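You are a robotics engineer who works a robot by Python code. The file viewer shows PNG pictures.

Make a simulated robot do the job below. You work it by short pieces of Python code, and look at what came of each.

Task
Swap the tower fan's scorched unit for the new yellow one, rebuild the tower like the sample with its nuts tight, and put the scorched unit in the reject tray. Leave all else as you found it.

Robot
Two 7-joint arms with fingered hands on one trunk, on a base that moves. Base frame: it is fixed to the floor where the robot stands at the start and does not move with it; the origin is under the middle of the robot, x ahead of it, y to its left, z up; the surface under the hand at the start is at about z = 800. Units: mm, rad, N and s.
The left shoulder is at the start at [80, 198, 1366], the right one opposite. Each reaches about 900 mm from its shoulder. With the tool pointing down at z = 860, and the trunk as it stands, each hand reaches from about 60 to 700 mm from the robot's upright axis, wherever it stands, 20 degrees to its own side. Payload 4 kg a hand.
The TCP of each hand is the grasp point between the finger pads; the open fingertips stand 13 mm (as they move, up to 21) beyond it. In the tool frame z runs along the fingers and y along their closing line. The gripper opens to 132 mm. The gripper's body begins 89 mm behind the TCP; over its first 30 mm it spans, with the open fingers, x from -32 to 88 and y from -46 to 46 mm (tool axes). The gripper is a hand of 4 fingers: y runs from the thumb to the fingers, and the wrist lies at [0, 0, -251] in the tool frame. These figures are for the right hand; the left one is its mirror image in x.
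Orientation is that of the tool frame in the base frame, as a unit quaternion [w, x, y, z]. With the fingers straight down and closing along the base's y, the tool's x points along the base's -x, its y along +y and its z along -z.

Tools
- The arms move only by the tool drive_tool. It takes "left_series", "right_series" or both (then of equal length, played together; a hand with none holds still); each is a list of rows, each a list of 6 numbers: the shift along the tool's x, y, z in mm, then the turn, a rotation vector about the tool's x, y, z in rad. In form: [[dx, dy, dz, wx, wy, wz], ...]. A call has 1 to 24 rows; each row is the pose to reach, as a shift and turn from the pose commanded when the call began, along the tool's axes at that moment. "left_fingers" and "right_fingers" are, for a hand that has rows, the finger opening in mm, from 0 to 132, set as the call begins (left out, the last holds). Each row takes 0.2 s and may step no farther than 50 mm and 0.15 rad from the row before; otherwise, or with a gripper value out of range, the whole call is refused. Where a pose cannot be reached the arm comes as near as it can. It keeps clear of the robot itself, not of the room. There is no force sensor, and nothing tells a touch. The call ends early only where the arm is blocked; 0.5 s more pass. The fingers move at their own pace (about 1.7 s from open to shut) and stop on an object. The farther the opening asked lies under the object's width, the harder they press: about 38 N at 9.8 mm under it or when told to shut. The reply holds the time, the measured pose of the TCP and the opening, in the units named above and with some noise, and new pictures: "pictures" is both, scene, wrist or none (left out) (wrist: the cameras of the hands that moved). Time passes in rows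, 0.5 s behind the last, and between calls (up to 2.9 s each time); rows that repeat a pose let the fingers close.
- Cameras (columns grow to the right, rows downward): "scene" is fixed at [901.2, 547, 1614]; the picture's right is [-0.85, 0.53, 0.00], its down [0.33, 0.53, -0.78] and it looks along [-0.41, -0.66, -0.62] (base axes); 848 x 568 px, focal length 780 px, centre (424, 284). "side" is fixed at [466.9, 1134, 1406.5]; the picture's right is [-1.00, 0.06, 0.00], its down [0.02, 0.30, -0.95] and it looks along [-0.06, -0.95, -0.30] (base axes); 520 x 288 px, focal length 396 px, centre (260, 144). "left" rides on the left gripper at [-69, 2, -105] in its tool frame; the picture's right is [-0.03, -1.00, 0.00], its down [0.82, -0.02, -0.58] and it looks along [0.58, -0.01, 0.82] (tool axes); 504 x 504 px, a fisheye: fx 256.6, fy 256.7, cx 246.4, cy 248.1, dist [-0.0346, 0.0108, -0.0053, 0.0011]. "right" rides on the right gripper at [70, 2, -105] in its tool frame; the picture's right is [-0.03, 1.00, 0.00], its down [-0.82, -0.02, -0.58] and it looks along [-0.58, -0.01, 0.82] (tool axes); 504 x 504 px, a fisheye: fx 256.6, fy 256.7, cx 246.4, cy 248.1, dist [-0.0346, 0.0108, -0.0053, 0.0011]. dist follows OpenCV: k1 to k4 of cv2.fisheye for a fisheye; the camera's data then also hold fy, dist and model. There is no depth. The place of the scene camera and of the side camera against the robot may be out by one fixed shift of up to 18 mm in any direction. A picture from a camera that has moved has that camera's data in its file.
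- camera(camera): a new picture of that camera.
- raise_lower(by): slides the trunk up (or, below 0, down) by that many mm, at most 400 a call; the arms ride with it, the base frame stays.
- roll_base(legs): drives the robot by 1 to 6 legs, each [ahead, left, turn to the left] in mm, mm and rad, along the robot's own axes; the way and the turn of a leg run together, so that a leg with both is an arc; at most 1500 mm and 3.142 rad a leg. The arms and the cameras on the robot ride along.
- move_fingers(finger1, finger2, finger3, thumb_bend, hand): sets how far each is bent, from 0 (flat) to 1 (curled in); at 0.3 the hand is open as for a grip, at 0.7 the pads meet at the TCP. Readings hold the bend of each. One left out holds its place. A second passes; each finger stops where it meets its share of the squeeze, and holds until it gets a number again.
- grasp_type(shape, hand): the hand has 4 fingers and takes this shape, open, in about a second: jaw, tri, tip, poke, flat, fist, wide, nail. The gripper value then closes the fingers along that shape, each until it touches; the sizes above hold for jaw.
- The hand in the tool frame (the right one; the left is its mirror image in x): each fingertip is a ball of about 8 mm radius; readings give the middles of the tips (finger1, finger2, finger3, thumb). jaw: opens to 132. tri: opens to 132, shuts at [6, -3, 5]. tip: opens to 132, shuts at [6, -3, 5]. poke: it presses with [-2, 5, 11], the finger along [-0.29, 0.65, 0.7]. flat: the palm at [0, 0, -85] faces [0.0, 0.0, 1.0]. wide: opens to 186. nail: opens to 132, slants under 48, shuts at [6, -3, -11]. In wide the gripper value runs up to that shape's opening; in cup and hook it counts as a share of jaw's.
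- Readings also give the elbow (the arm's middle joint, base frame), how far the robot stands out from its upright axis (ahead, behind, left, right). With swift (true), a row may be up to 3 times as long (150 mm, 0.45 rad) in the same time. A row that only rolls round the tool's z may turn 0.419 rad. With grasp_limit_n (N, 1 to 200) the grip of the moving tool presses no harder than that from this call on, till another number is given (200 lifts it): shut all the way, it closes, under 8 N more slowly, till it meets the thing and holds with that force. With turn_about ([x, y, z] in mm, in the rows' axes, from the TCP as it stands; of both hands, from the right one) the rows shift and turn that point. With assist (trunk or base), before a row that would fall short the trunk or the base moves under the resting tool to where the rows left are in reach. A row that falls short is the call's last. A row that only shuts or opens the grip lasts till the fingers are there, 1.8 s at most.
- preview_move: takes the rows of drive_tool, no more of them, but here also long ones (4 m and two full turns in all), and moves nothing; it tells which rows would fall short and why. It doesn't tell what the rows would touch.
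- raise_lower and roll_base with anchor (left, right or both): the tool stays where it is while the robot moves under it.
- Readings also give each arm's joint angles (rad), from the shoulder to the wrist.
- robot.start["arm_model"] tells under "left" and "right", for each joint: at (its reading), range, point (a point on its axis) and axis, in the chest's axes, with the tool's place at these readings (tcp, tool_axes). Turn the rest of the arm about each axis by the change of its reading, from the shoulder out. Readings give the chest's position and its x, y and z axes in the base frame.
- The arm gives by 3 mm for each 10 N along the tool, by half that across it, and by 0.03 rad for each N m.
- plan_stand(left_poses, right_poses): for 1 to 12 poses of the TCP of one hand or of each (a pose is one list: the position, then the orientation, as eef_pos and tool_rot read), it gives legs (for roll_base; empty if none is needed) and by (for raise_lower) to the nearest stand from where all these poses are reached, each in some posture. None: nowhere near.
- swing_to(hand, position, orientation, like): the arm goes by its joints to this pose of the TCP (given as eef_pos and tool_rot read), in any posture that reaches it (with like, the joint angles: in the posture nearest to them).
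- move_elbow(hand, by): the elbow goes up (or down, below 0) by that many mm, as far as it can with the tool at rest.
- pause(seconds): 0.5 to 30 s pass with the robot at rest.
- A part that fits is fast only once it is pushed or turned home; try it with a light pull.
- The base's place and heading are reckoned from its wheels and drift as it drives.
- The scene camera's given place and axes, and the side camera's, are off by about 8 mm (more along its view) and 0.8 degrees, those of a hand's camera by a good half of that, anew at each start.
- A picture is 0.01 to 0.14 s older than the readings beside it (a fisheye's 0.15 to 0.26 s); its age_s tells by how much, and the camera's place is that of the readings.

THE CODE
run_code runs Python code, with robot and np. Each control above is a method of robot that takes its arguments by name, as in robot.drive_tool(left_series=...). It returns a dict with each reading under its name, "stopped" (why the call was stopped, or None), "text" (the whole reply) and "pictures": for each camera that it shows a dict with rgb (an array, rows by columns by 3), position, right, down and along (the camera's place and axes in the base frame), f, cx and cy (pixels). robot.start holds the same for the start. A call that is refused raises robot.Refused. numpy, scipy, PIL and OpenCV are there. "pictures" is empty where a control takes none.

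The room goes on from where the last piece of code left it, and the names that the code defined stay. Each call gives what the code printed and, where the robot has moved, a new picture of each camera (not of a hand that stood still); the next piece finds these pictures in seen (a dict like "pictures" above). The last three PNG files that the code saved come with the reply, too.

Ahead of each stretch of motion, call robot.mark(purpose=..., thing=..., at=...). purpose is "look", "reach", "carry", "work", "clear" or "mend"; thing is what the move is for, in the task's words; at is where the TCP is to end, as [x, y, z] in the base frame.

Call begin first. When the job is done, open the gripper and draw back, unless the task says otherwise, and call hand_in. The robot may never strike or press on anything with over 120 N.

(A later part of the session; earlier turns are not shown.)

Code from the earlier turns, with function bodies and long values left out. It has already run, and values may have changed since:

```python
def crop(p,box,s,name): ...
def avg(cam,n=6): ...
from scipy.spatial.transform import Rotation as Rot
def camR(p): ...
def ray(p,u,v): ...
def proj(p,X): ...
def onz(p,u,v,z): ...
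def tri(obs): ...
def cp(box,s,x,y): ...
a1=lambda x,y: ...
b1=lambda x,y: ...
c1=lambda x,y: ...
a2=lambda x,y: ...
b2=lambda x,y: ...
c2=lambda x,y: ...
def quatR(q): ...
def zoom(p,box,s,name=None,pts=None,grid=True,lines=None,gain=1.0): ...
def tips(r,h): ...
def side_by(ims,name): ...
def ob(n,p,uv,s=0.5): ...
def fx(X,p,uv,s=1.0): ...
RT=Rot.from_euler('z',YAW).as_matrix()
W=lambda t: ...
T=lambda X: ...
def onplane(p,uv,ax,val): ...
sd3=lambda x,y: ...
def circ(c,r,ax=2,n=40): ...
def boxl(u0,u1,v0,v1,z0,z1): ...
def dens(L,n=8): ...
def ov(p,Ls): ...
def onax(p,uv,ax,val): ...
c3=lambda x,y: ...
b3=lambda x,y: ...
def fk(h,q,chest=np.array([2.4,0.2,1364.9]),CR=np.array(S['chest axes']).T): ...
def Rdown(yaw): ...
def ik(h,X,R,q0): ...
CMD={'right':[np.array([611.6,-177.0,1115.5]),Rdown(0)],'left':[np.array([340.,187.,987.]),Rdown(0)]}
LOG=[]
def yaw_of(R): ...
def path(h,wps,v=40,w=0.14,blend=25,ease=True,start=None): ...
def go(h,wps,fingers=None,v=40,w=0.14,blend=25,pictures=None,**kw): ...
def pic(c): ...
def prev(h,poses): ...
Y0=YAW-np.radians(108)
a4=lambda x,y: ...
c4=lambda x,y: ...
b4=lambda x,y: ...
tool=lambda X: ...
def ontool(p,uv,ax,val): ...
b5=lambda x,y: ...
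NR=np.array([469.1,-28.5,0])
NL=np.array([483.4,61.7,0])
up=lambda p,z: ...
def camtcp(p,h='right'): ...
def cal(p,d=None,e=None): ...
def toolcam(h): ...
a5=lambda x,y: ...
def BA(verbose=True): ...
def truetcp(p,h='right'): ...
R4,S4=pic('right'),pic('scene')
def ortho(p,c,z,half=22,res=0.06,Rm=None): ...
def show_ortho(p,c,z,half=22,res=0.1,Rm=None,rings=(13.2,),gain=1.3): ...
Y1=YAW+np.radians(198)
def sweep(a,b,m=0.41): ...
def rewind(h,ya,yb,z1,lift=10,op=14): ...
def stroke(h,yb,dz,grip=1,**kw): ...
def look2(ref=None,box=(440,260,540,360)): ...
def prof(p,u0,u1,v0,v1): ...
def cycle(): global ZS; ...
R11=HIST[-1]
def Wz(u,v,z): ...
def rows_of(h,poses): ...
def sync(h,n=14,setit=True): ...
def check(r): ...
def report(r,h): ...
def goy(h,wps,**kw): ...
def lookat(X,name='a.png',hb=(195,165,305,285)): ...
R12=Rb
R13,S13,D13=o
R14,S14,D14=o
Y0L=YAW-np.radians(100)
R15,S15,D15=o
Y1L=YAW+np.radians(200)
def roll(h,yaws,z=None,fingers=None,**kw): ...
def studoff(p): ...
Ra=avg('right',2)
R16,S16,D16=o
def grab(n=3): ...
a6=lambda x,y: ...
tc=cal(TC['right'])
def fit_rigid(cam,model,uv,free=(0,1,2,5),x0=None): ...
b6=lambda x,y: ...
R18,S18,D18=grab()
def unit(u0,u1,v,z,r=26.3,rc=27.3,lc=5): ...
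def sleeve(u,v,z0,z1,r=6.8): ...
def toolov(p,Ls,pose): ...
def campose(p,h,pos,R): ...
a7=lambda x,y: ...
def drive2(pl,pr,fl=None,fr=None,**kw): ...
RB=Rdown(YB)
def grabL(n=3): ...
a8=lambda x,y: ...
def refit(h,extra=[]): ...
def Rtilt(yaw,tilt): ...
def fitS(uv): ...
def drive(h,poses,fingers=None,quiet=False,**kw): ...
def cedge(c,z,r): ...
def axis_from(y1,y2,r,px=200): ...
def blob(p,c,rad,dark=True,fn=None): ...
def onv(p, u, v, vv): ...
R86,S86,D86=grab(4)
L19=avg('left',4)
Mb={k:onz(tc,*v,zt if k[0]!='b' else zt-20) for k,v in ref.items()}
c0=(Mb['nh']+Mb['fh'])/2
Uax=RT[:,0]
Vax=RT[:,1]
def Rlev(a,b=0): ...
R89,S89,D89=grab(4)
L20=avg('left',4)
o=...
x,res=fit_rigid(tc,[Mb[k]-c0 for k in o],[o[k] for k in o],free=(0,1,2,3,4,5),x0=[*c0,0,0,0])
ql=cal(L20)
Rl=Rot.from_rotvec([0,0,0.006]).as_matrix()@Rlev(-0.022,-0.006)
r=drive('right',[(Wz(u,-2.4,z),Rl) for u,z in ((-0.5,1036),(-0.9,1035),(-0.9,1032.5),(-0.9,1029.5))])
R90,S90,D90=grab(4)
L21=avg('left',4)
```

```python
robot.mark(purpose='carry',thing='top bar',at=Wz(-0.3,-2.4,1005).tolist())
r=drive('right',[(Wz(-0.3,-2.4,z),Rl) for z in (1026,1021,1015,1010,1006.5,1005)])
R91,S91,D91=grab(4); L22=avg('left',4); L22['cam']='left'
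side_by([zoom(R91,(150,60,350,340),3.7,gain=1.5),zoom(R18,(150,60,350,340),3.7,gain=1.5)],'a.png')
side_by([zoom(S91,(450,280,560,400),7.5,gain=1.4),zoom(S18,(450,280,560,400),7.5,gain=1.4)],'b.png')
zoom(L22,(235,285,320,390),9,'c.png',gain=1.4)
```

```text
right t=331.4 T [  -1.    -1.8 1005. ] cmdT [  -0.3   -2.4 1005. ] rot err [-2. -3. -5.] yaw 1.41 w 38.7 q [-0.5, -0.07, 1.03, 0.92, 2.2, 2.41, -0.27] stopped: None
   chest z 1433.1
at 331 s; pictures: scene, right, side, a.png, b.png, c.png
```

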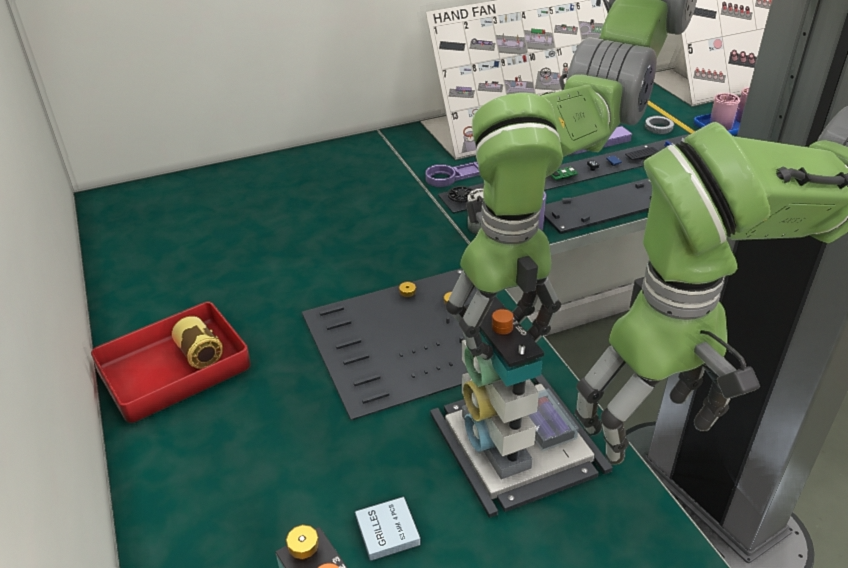

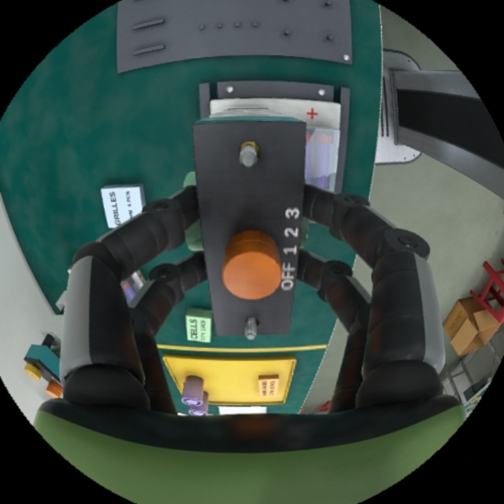

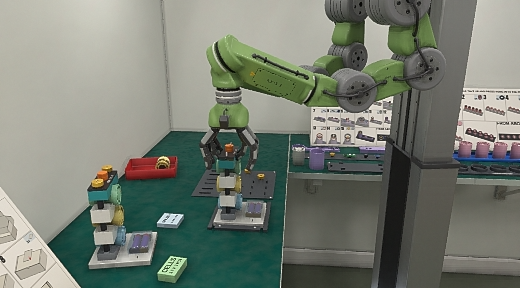

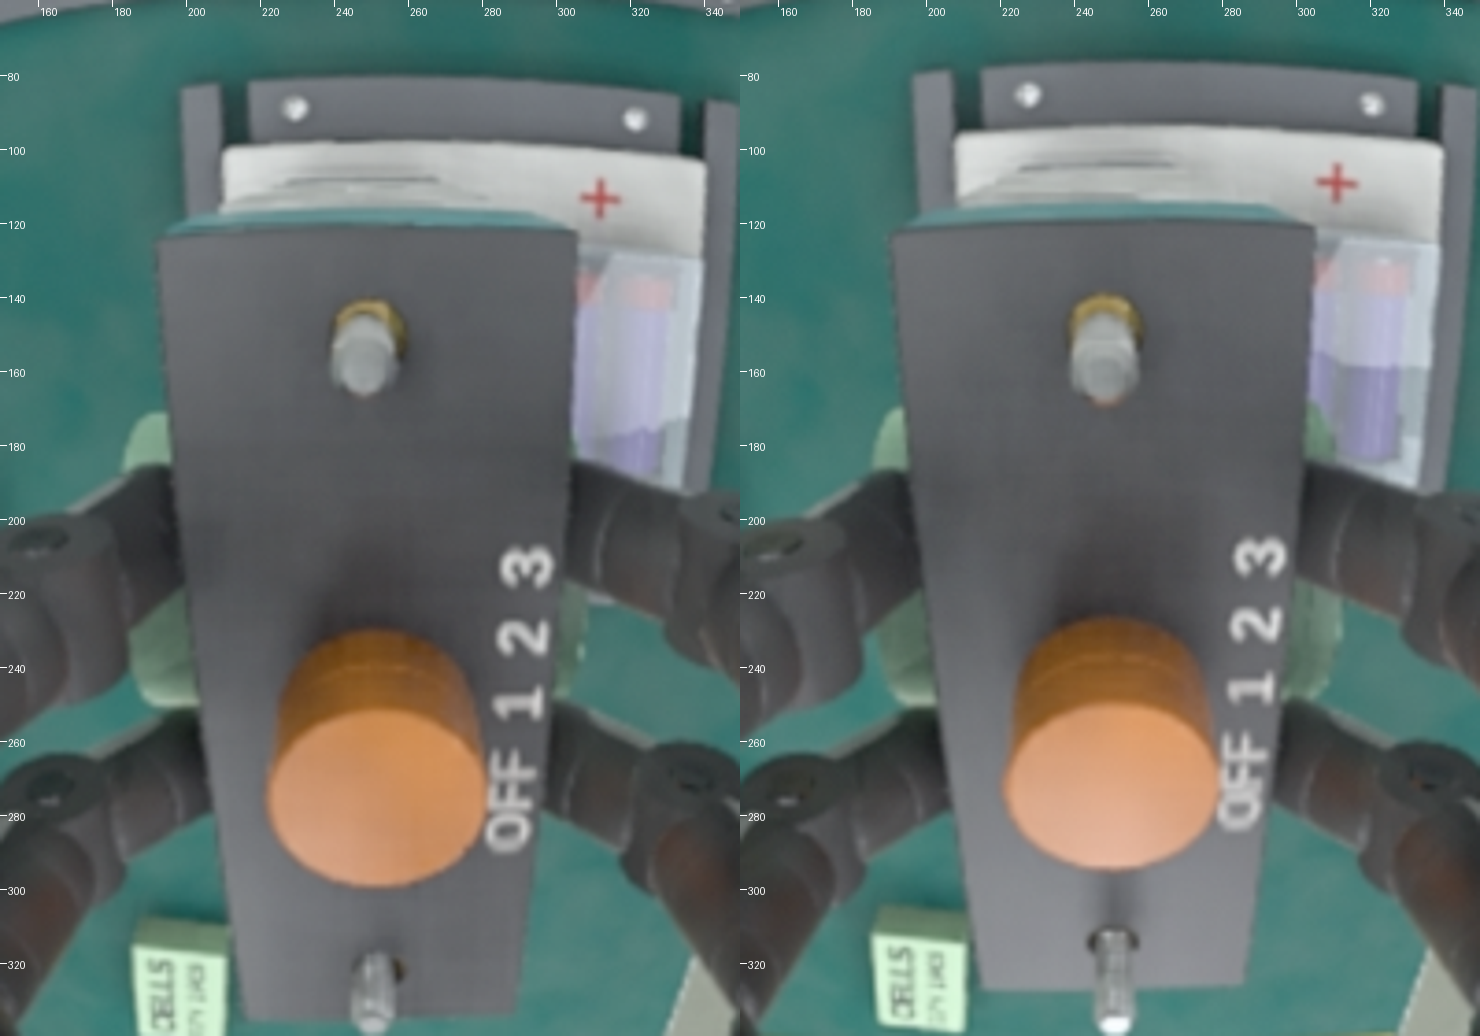

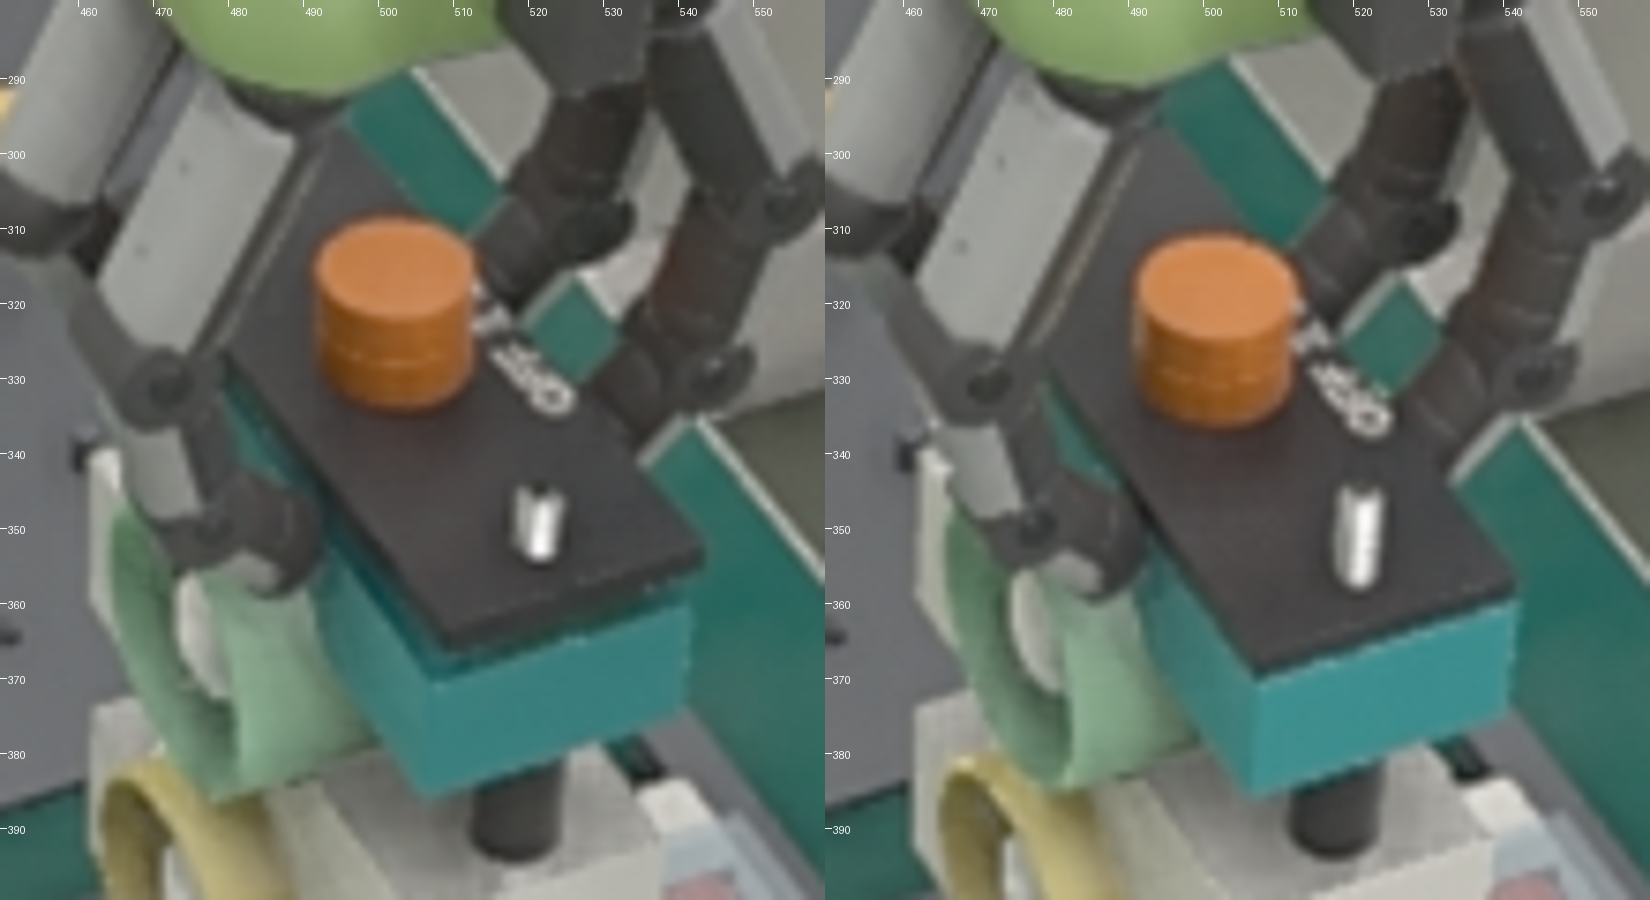

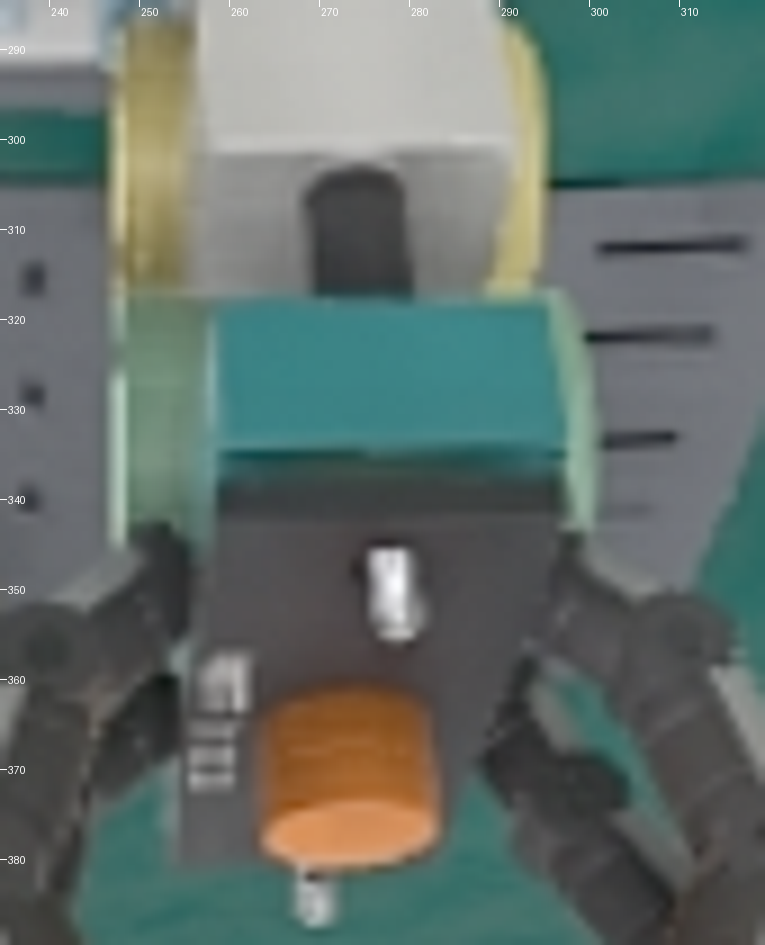

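```python
robot.mark(purpose='mend',thing='top plate',at=Wz(-0.1,-2.6,1014.5).tolist())
Rl2=Rot.from_rotvec([0,0,0.003]).as_matrix()@RB
r=drive('right',[(Wz(-0.3,-2.4,1005.5),Rl),(Wz(-0.2,-2.5,1010),Rlev(-0.01,-0.003)),(Wz(-0.1,-2.6,1014.5),Rl2)],fingers=54)
R92,S92,D92=grab(3); L23=avg('left',3); L23['cam']='left'
side_by([zoom(R92,(150,60,350,340),3.7,gain=1.5),zoom(S92,(450,280,560,400),7.5,gain=1.4)],'a.png')
zoom(L23,(235,285,320,390),9,'c.png',gain=1.4)
print(r['right_fingertips'])
```

```text
right t=333.2 T [  -0.6   -2.2 1014.8] cmdT [  -0.1   -2.6 1014.5] rot err [ 2.  1. -2.] yaw 1.42 w 53.8 q [-0.49, -0.08, 1.06, 0.92, 2.2, 2.44, -0.3] stopped: None
   chest z 1432.3
[[18.3, 34.6, 5.5], [-18.3, 34.8, 4.8], [-17.5, -34.9, 5.1], [18.9, -35.5, 5.3]]
at 333 s; pictures: scene, right, side, a.png, c.png
```

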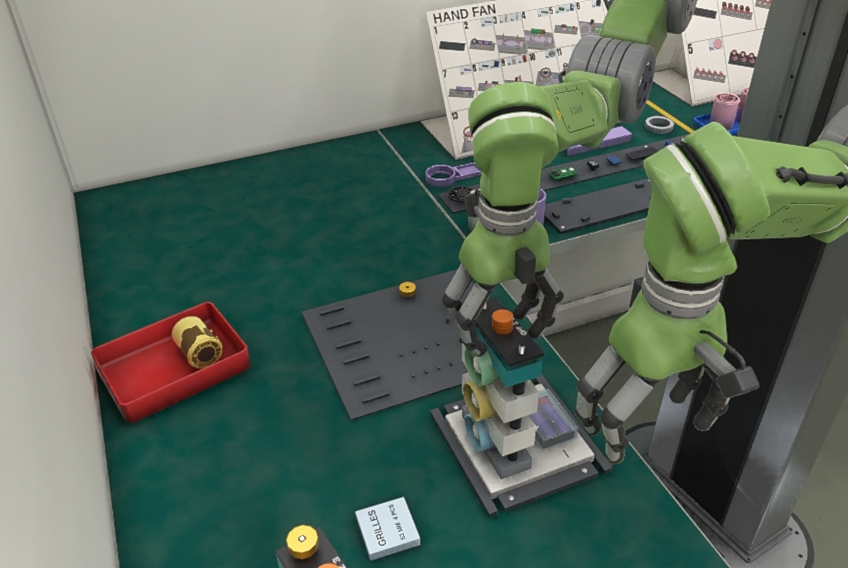

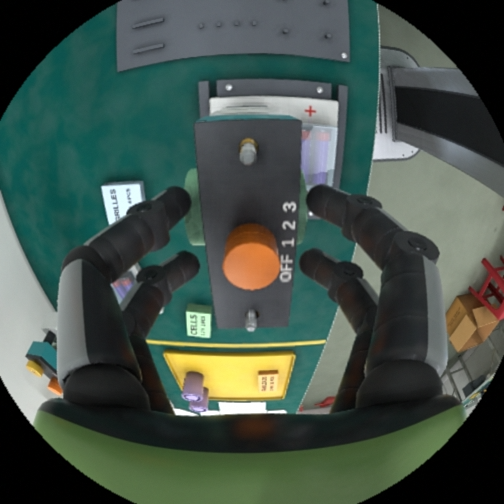

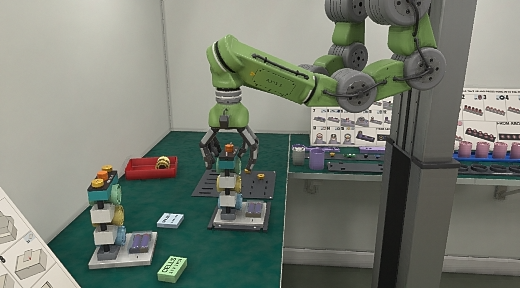

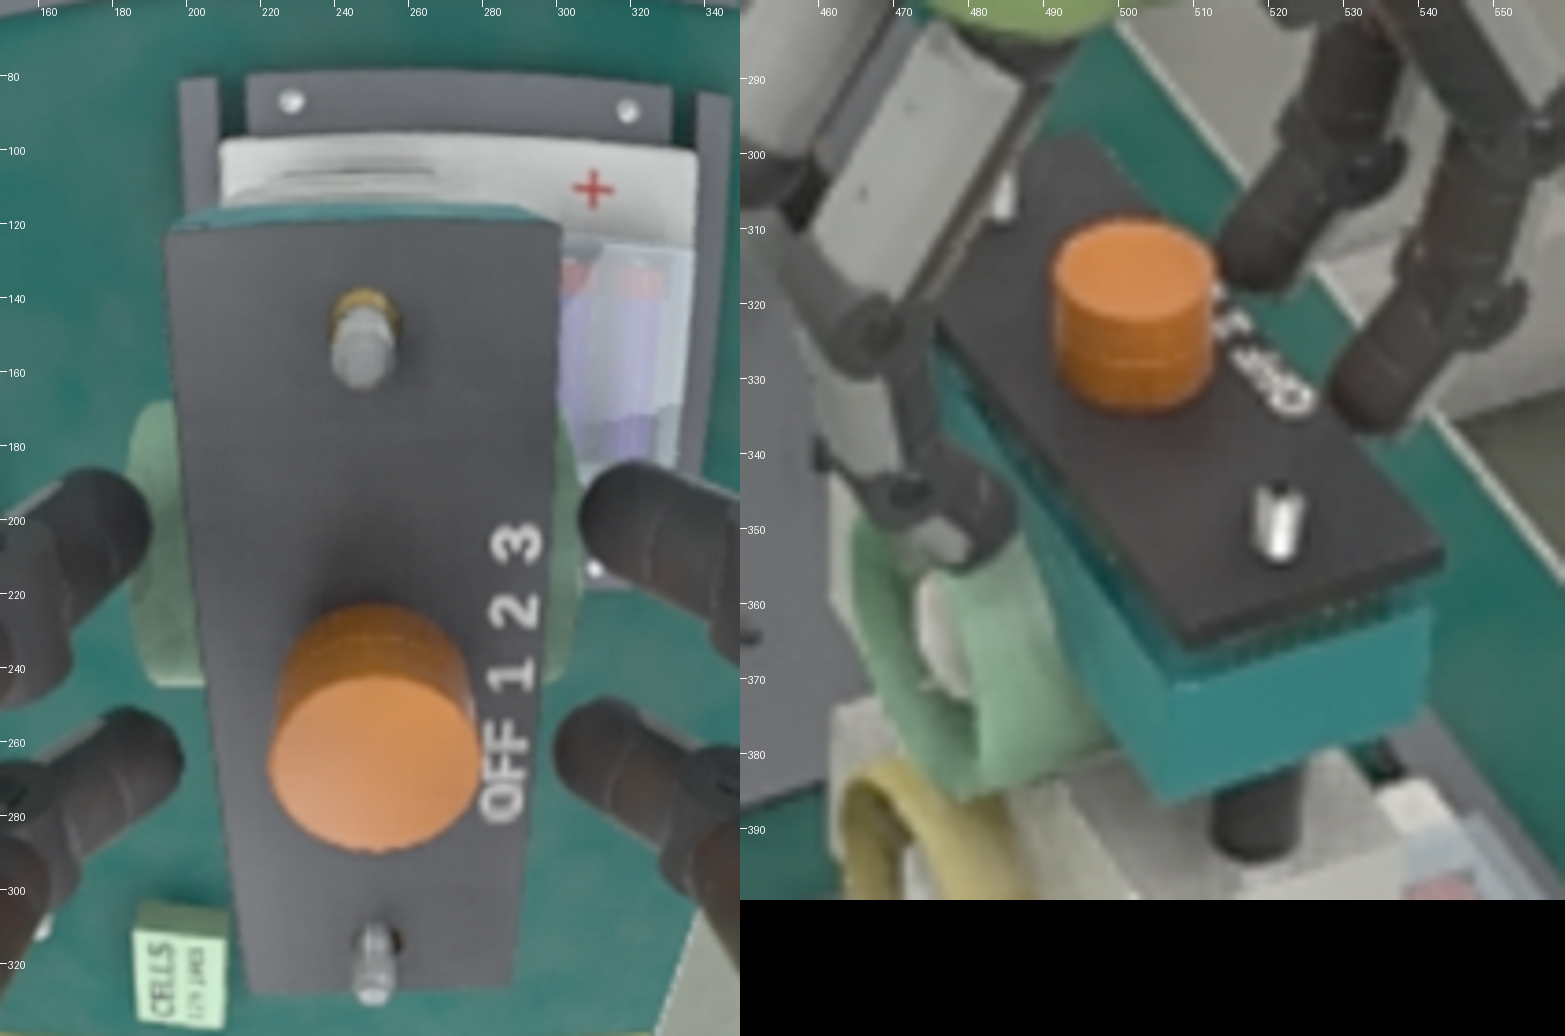

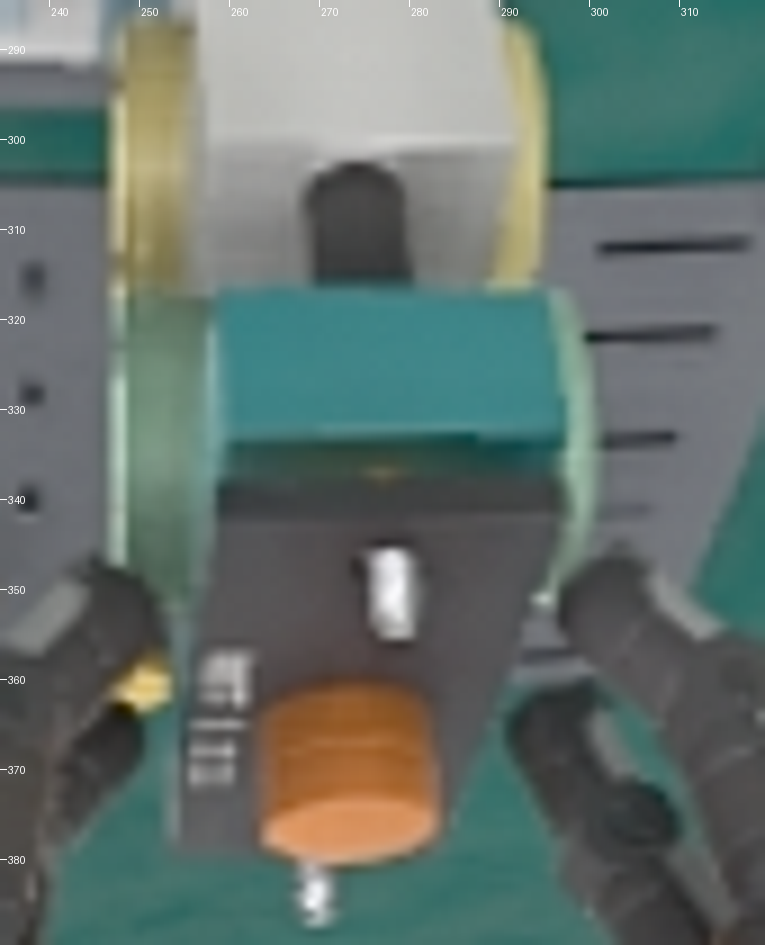

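```python
r=drive('right',[(Wz(-0.1,-2.6,1014.5),Rl2)],fingers=0,grasp_limit_n=9)
R93,S93,D93=grab(3); L24=avg('left',3); L24['cam']='left'
side_by([zoom(R93,(150,60,350,340),3.7,gain=1.5),zoom(S93,(450,280,560,400),7.5,gain=1.4)],'a.png')
side_by([zoom(L24,(235,285,320,390),9,gain=1.4),zoom(R93,(225,295,275,340),16,gain=1.8)],'c.png')
print(r['right_fingertips'])
```

```text
right t=334.3 T [  -0.6   -2.1 1014.7] cmdT [  -0.1   -2.6 1014.5] rot err [ 2.  1. -3.] yaw 1.41 w 38.6 q [-0.49, -0.08, 1.06, 0.92, 2.2, 2.44, -0.3] stopped: None
   chest z 1432.3
[[18.1, 29.2, 4.2], [-17.7, 28.3, 5.3], [-18.4, -27.7, 5.8], [18.6, -27.0, 6.1]]
at 334 s; pictures: scene, right, side, a.png, c.png
```

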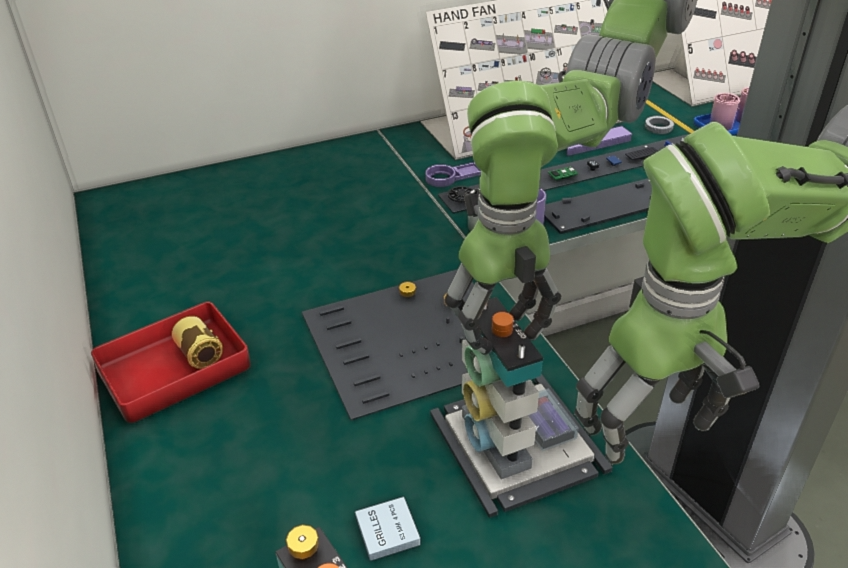

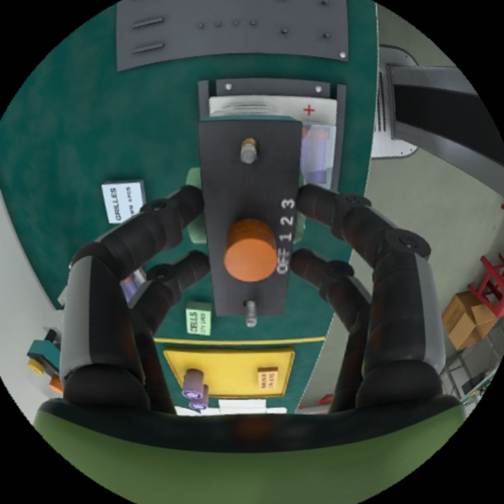

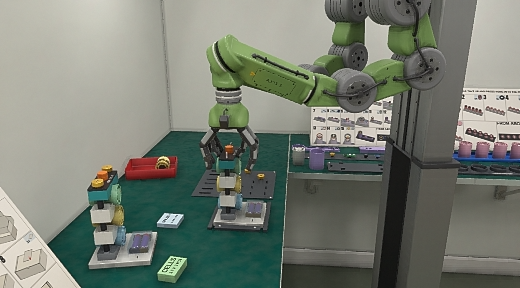

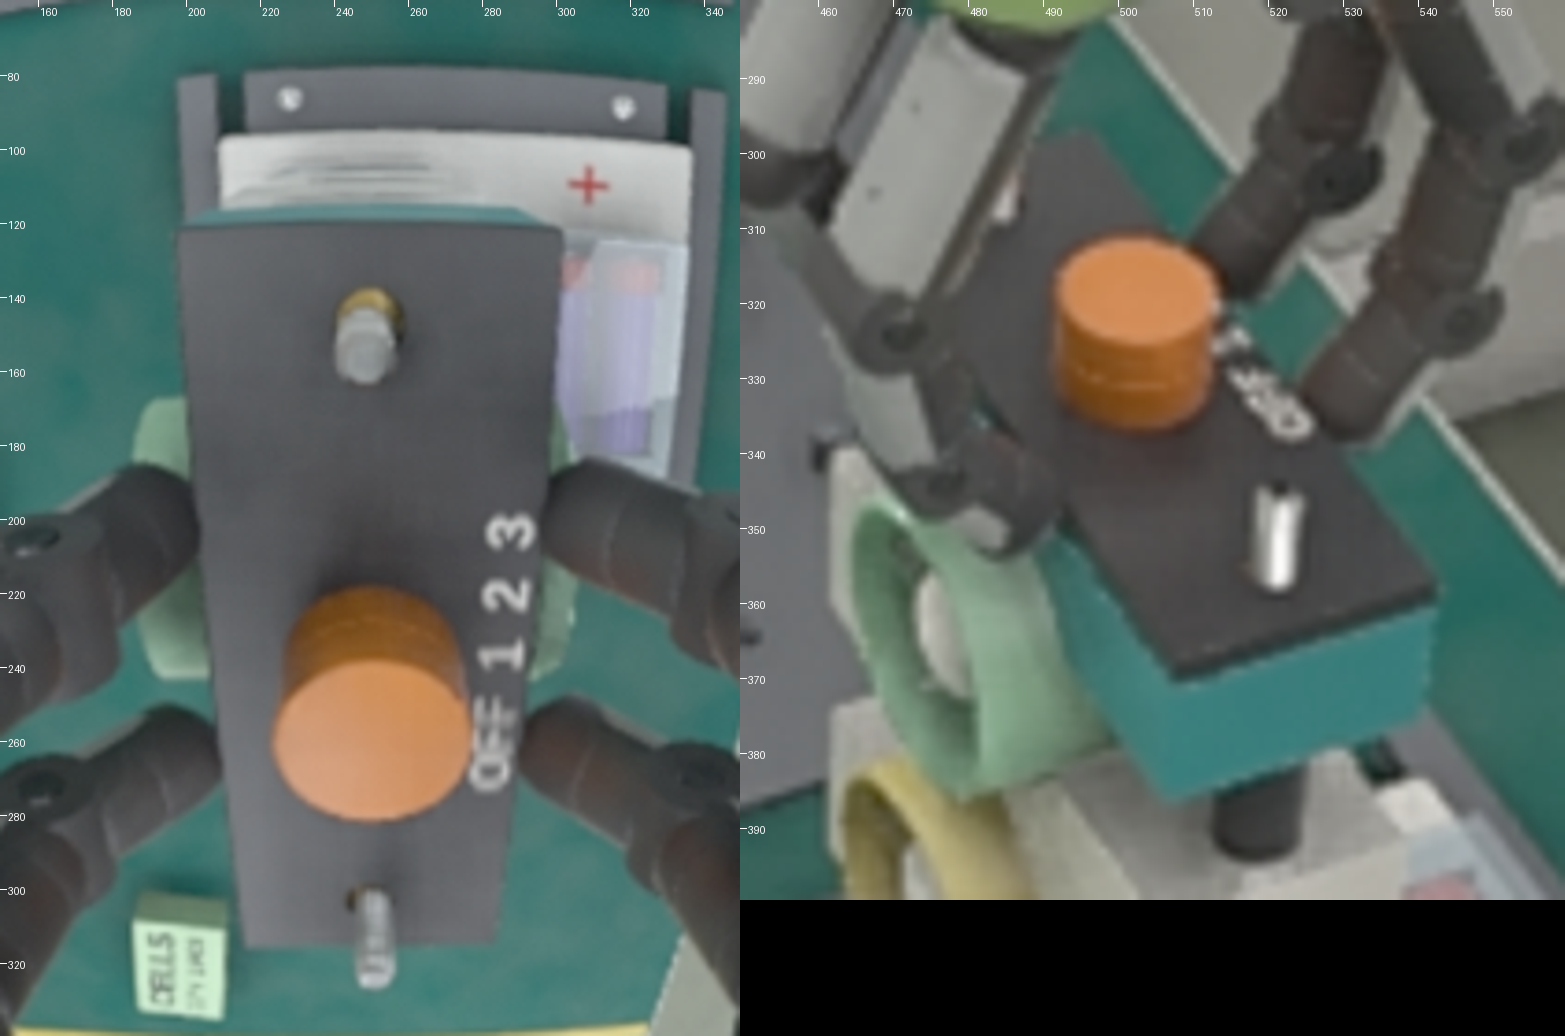

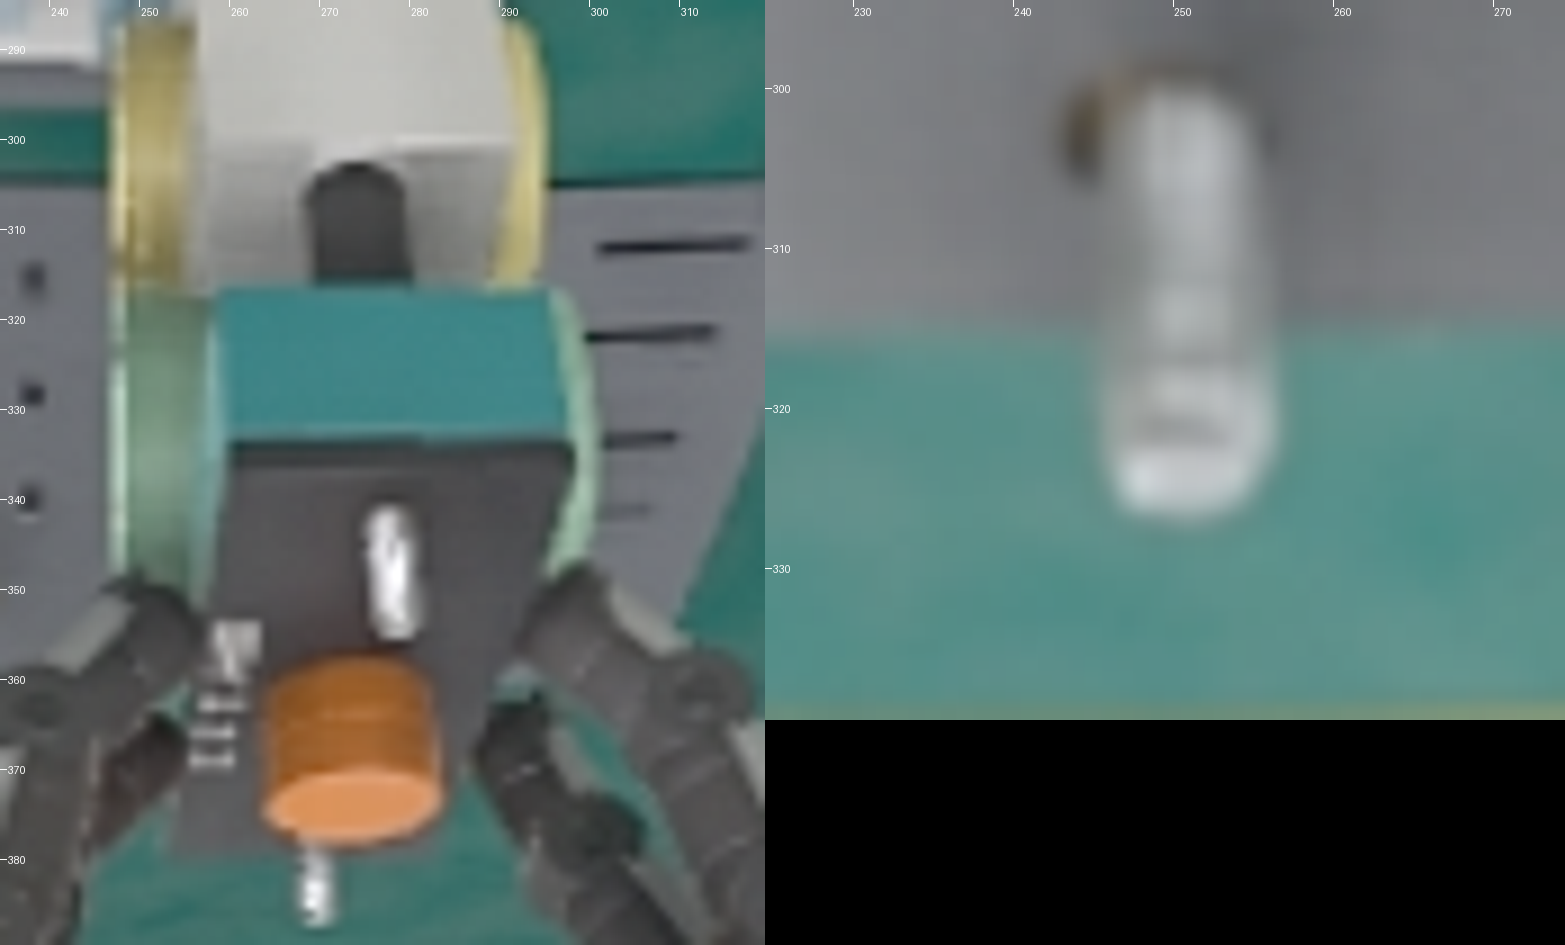

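```python
for i,(h,c,r_) in enumerate(LOG[:48]):
    print(i,h,T(c[0]).round(1),T(r_[h+'_eef_pos']).round(1),r_[h+'_grip_width'],round(yaw_of(c[1]),2),r_['clock'])
print(Y0,Y1,Y0L,Y1L,T(NR),T(NL))
side_by([zoom(p,(195,175,305,290),4,gain=1.4) for p in (R4,R11,R12,R15)],'a.png')
side_by([zoom(p,(195,175,305,290),4,gain=1.4) for p in (R13,R14,Ra,R16)],'b.png')
```

```text
0 right [  -0.6  -45.6 1075. ] [  -1.7  -46.8 1077. ] 23.5 -2.04 4.5
1 right [  -0.   -45.7 1027.5] [  -3.2  -47.3 1027.9] 23.5 -2.04 5.9
2 right [   1.7  -43.8 1027.5] [  -1.9  -44.8 1030.3] 0.0 -2.04 7.0
3 right [   1.7  -43.8 1027.5] [  -1.3  -44.7 1027.8] 0.0 -1.26 8.4
4 right [   1.7  -43.8 1027.5] [  -1.3  -46.2 1027.4] 0.0 0.58 10.0
5 right [   1.7  -43.8 1028.5] [  -1.3  -45.1 1029.2] 0.0 -2.98 12.2
6 right [   1.7  -43.8 1028.3] [  -1.2  -44.1 1029.6] 13.0 -2.04 16.8
7 right [   1.7  -43.8 1029.6] [  -0.7  -45.5 1030.4] 0.0 -2.98 20.9
8 right [   1.7  -43.8 1027.6] [  -1.   -44.3 1027.9] 14.9 -2.04 25.5
9 right [   1.7  -43.8 1029.8] [  -0.2  -44.8 1030.1] 0.0 -2.98 29.6
10 right [   1.7  -43.8 1028.4] [  -1.   -43.8 1029.6] 12.2 -2.04 34.3
11 right [   1.7  -43.8 1030.6] [  -1.2  -45.  1031.5] 0.0 -2.98 38.3
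12 right [   1.7  -43.8 1029.3] [  -1.4  -43.4 1029.8] 15.4 -2.04 42.9
13 right [   1.7  -43.8 1031.5] [  -1.   -44.4 1034.8] 0.1 -2.98 47.6
14 right [   1.7  -43.8 1061.5] [  -0.7  -43.3 1056.9] 0.1 -2.98 48.9
15 right [ -70. -290.  833.] [   0.1  -47.8 1055.2] 0.1 -0.45 49.8
16 right [ -70. -290.  833.] [  -2.7  -58.9 1050.3] 0.1 -0.45 52.5
17 right [ -70. -290.  833.] [ -70.3 -292.2  831.7] 0.1 -0.45 57.8
18 right [ -70.  -290.   821.5] [ -70.1 -290.9  822.4] 0.1 -0.45 58.8
19 right [ -70.  -290.   818.5] [ -70.6 -291.4  821.8] 0.1 -0.45 59.5
20 right [ -70. -290.  860.] [ -70.1 -289.7  860.2] 23.0 -0.45 62.3
21 right [   0.    45.7 1045. ] [   0.3   47.5 1044.4] 21.9 -1.97 65.6
22 right [   0.4   45.2 1027.3] [   0.8   45.3 1025.1] 15.3 -1.9 67.3
23 right [  -0.6   45.4 1028.3] [  -0.6   45.9 1028.5] 0.0 -1.9 68.4
24 right [  -0.6   45.4 1029.1] [  -0.7   44.9 1029.2] 0.0 -2.95 72.5
25 right [  -0.6   45.4 1029. ] [  -0.8   45.2 1029. ] 14.6 -1.9 77.6
26 right [  -0.6   45.4 1029.8] [  -0.4   45.8 1032.1] 0.1 -2.95 81.5
27 right [  -0.6   45.4 1029.7] [  -0.9   43.7 1030. ] 14.6 -1.9 86.5
28 right [  -0.6   45.4 1030.6] [  -1.8   45.8 1029.4] 0.1 -2.95 90.5
29 right [  -0.6   45.4 1030.4] [  -0.1   46.4 1030.2] 14.5 -1.9 94.9
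30 right [  -0.6   45.4 1031.4] [  -0.7   44.8 1031.9] 0.0 -2.95 98.8
31 right [  -0.6   45.4 1029.7] [  -1.1   45.3 1030.6] 15.0 -1.9 103.1
32 right [  -0.6   45.4 1032.1] [  -0.1   45.7 1032.1] 5.2 -2.95 107.0
33 right [  -0.6   45.4 1029.3] [  -0.2   45.5 1030. ] 0.0 -2.95 108.1
34 right [  -0.6   45.4 1032.3] [  -0.8   45.7 1035.8] 0.0 -2.95 109.6
35 right [  -0.6   45.4 1029. ] [  -0.5   45.2 1030. ] 14.2 -1.9 114.8
36 right [  -0.6   45.4 1031.2] [  -0.6   45.5 1030.3] 3.1 -3.05 118.7
37 right [  -0.6   45.4 1035.7] [  -0.3   45.9 1036.4] 3.0 -2.55 120.0
38 right [  -0.6   45.4 1029. ] [   0.1   45.9 1029. ] 15.4 -1.9 124.3
39 right [  -0.6   45.4 1031.2] [   0.2   45.  1032.6] 1.6 -3.05 128.3
40 right [  -0.6   45.4 1029.8] [  -0.9   45.9 1030.1] 0.0 -3.05 129.4
41 right [  -0.6   45.4 1033.1] [  -1.1   43.9 1033.6] 0.0 -2.1 130.9
42 right [ -70. -342.  830.] [ -46.5 -244.4  949.4] 0.0 2.63 134.8
43 right [ -15. -346.  829.] [ -14.3 -347.2  830.9] 0.0 2.6 138.1
44 right [ -15.  -346.   818.3] [ -16.  -347.1  819.6] 0.0 2.6 139.5
45 right [ -15. -346.  850.] [ -13.7 -347.   850.8] 30.7 2.6 141.4
46 right [   0.    0. 1035.] [   0.6    1.2 1035.3] 61.3 1.41 144.5
47 right [  -0.8   -2.7 1006.5] [   0.3   -1.8 1004.6] 61.3 1.41 146.3
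-2.0420352248333655 3.2986722862692828 -1.9024088846738192 3.3335788713091694 [ -0.  -45.7   0. ] [ 0.  45.7  0. ]
at 334 s; pictures: a.png, b.png
```

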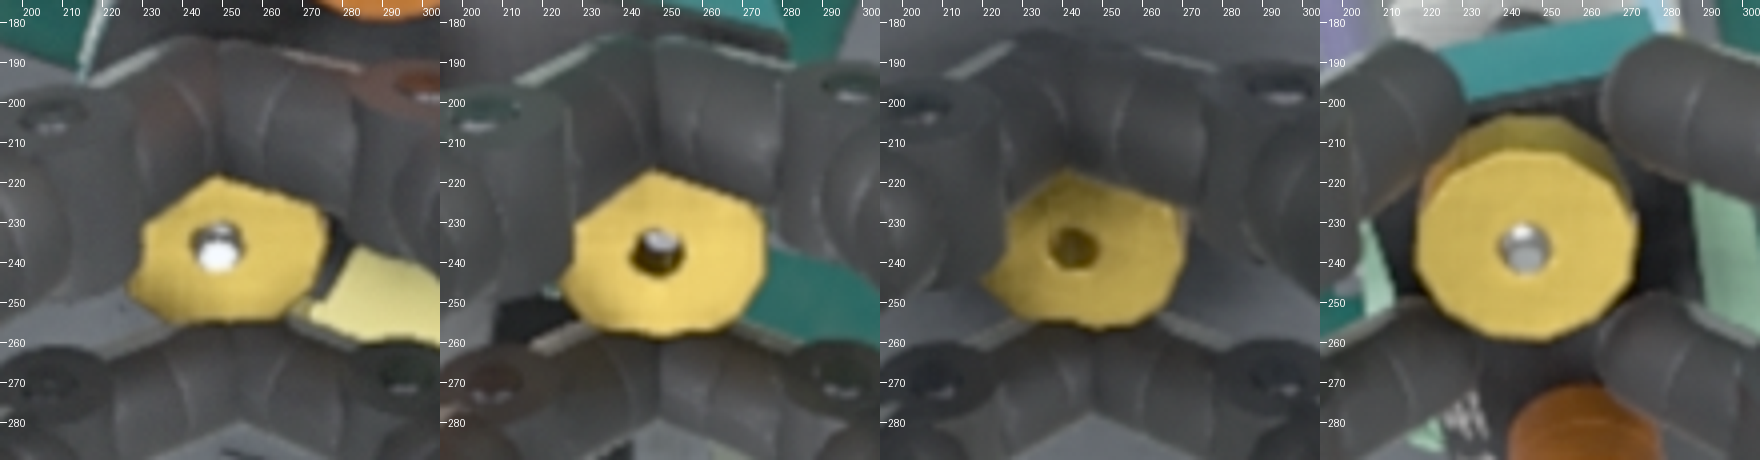

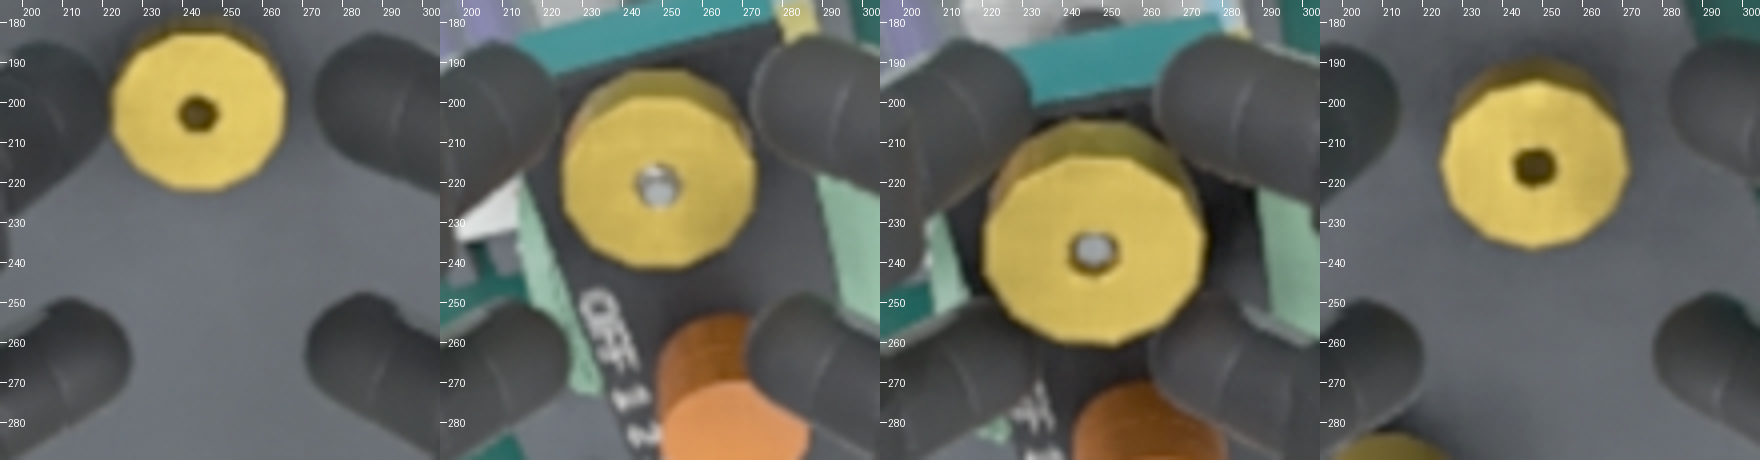

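```python
p0=CMD['right'][0]
robot.mark(purpose='clear',thing='top plate',at=Wz(0,-10,1052).tolist())
GN1=Wz(-70.4,-292.0,819.5)
r=drive('right',[(p0,Rl2),(up(p0,1020),RB),(up(p0,1040),RB),(Wz(0,-10,1052),RB)],fingers=52)
R94,S94,D94=grab(4)
robot.mark(purpose='reach',thing='nut',at=GN1.tolist())
wps=[(Wz(0,-95,1052),Rdown(1.75)),(Wz(0,-220,950),Rdown(2.5)),(Wz(-40,-285,885),Rdown(3.05)),(up(GN1,865),Rdown(Y1)),(up(GN1,848),Rdown(Y1))]
ps=path('right',wps,v=36,w=0.14,blend=14); print([T(p[0]).round(0).tolist() for p in ps])
print(robot.preview_move(right_series=rows_of('right',ps))['text'])
side_by([zoom(R94,(170,80,330,320),4,gain=1.5),zoom(S94,(450,280,560,400),7.5,gain=1.4)],'a.png')
```

```text
right t=336.4 T [   0.5  -10.9 1053.4] cmdT [   0.  -10. 1052.] rot err [ 2.  1. -0.] yaw 1.41 w 52.7 q [-0.48, -0.12, 1.22, 0.87, 2.1, 2.58, -0.41] stopped: None
   chest z 1432.3
[[0.0, -27.0, 1052.0], [0.0, -61.0, 1052.0], [0.0, -93.0, 1050.0], [-0.0, -117.0, 1034.0], [-0.0, -139.0, 1016.0], [0.0, -161.0, 998.0], [-0.0, -184.0, 980.0], [0.0, -206.0, 962.0], [-4.0, -226.0, 944.0], [-13.0, -242.0, 928.0], [-23.0, -258.0, 912.0], [-33.0, -273.0, 897.0], [-44.0, -286.0, 882.0], [-60.0, -290.0, 872.0], [-70.0, -292.0, 859.0], [-70.0, -292.0, 848.0]]
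every row is in reach
right fingertips at the last pose, as now bent (base frame): [[384.0, -292.0, 843.0], [349.0, -297.0, 843.0], [338.0, -231.0, 843.0], [374.0, -225.0, 843.0]]
at 336 s; pictures: scene, right, side, a.png
```

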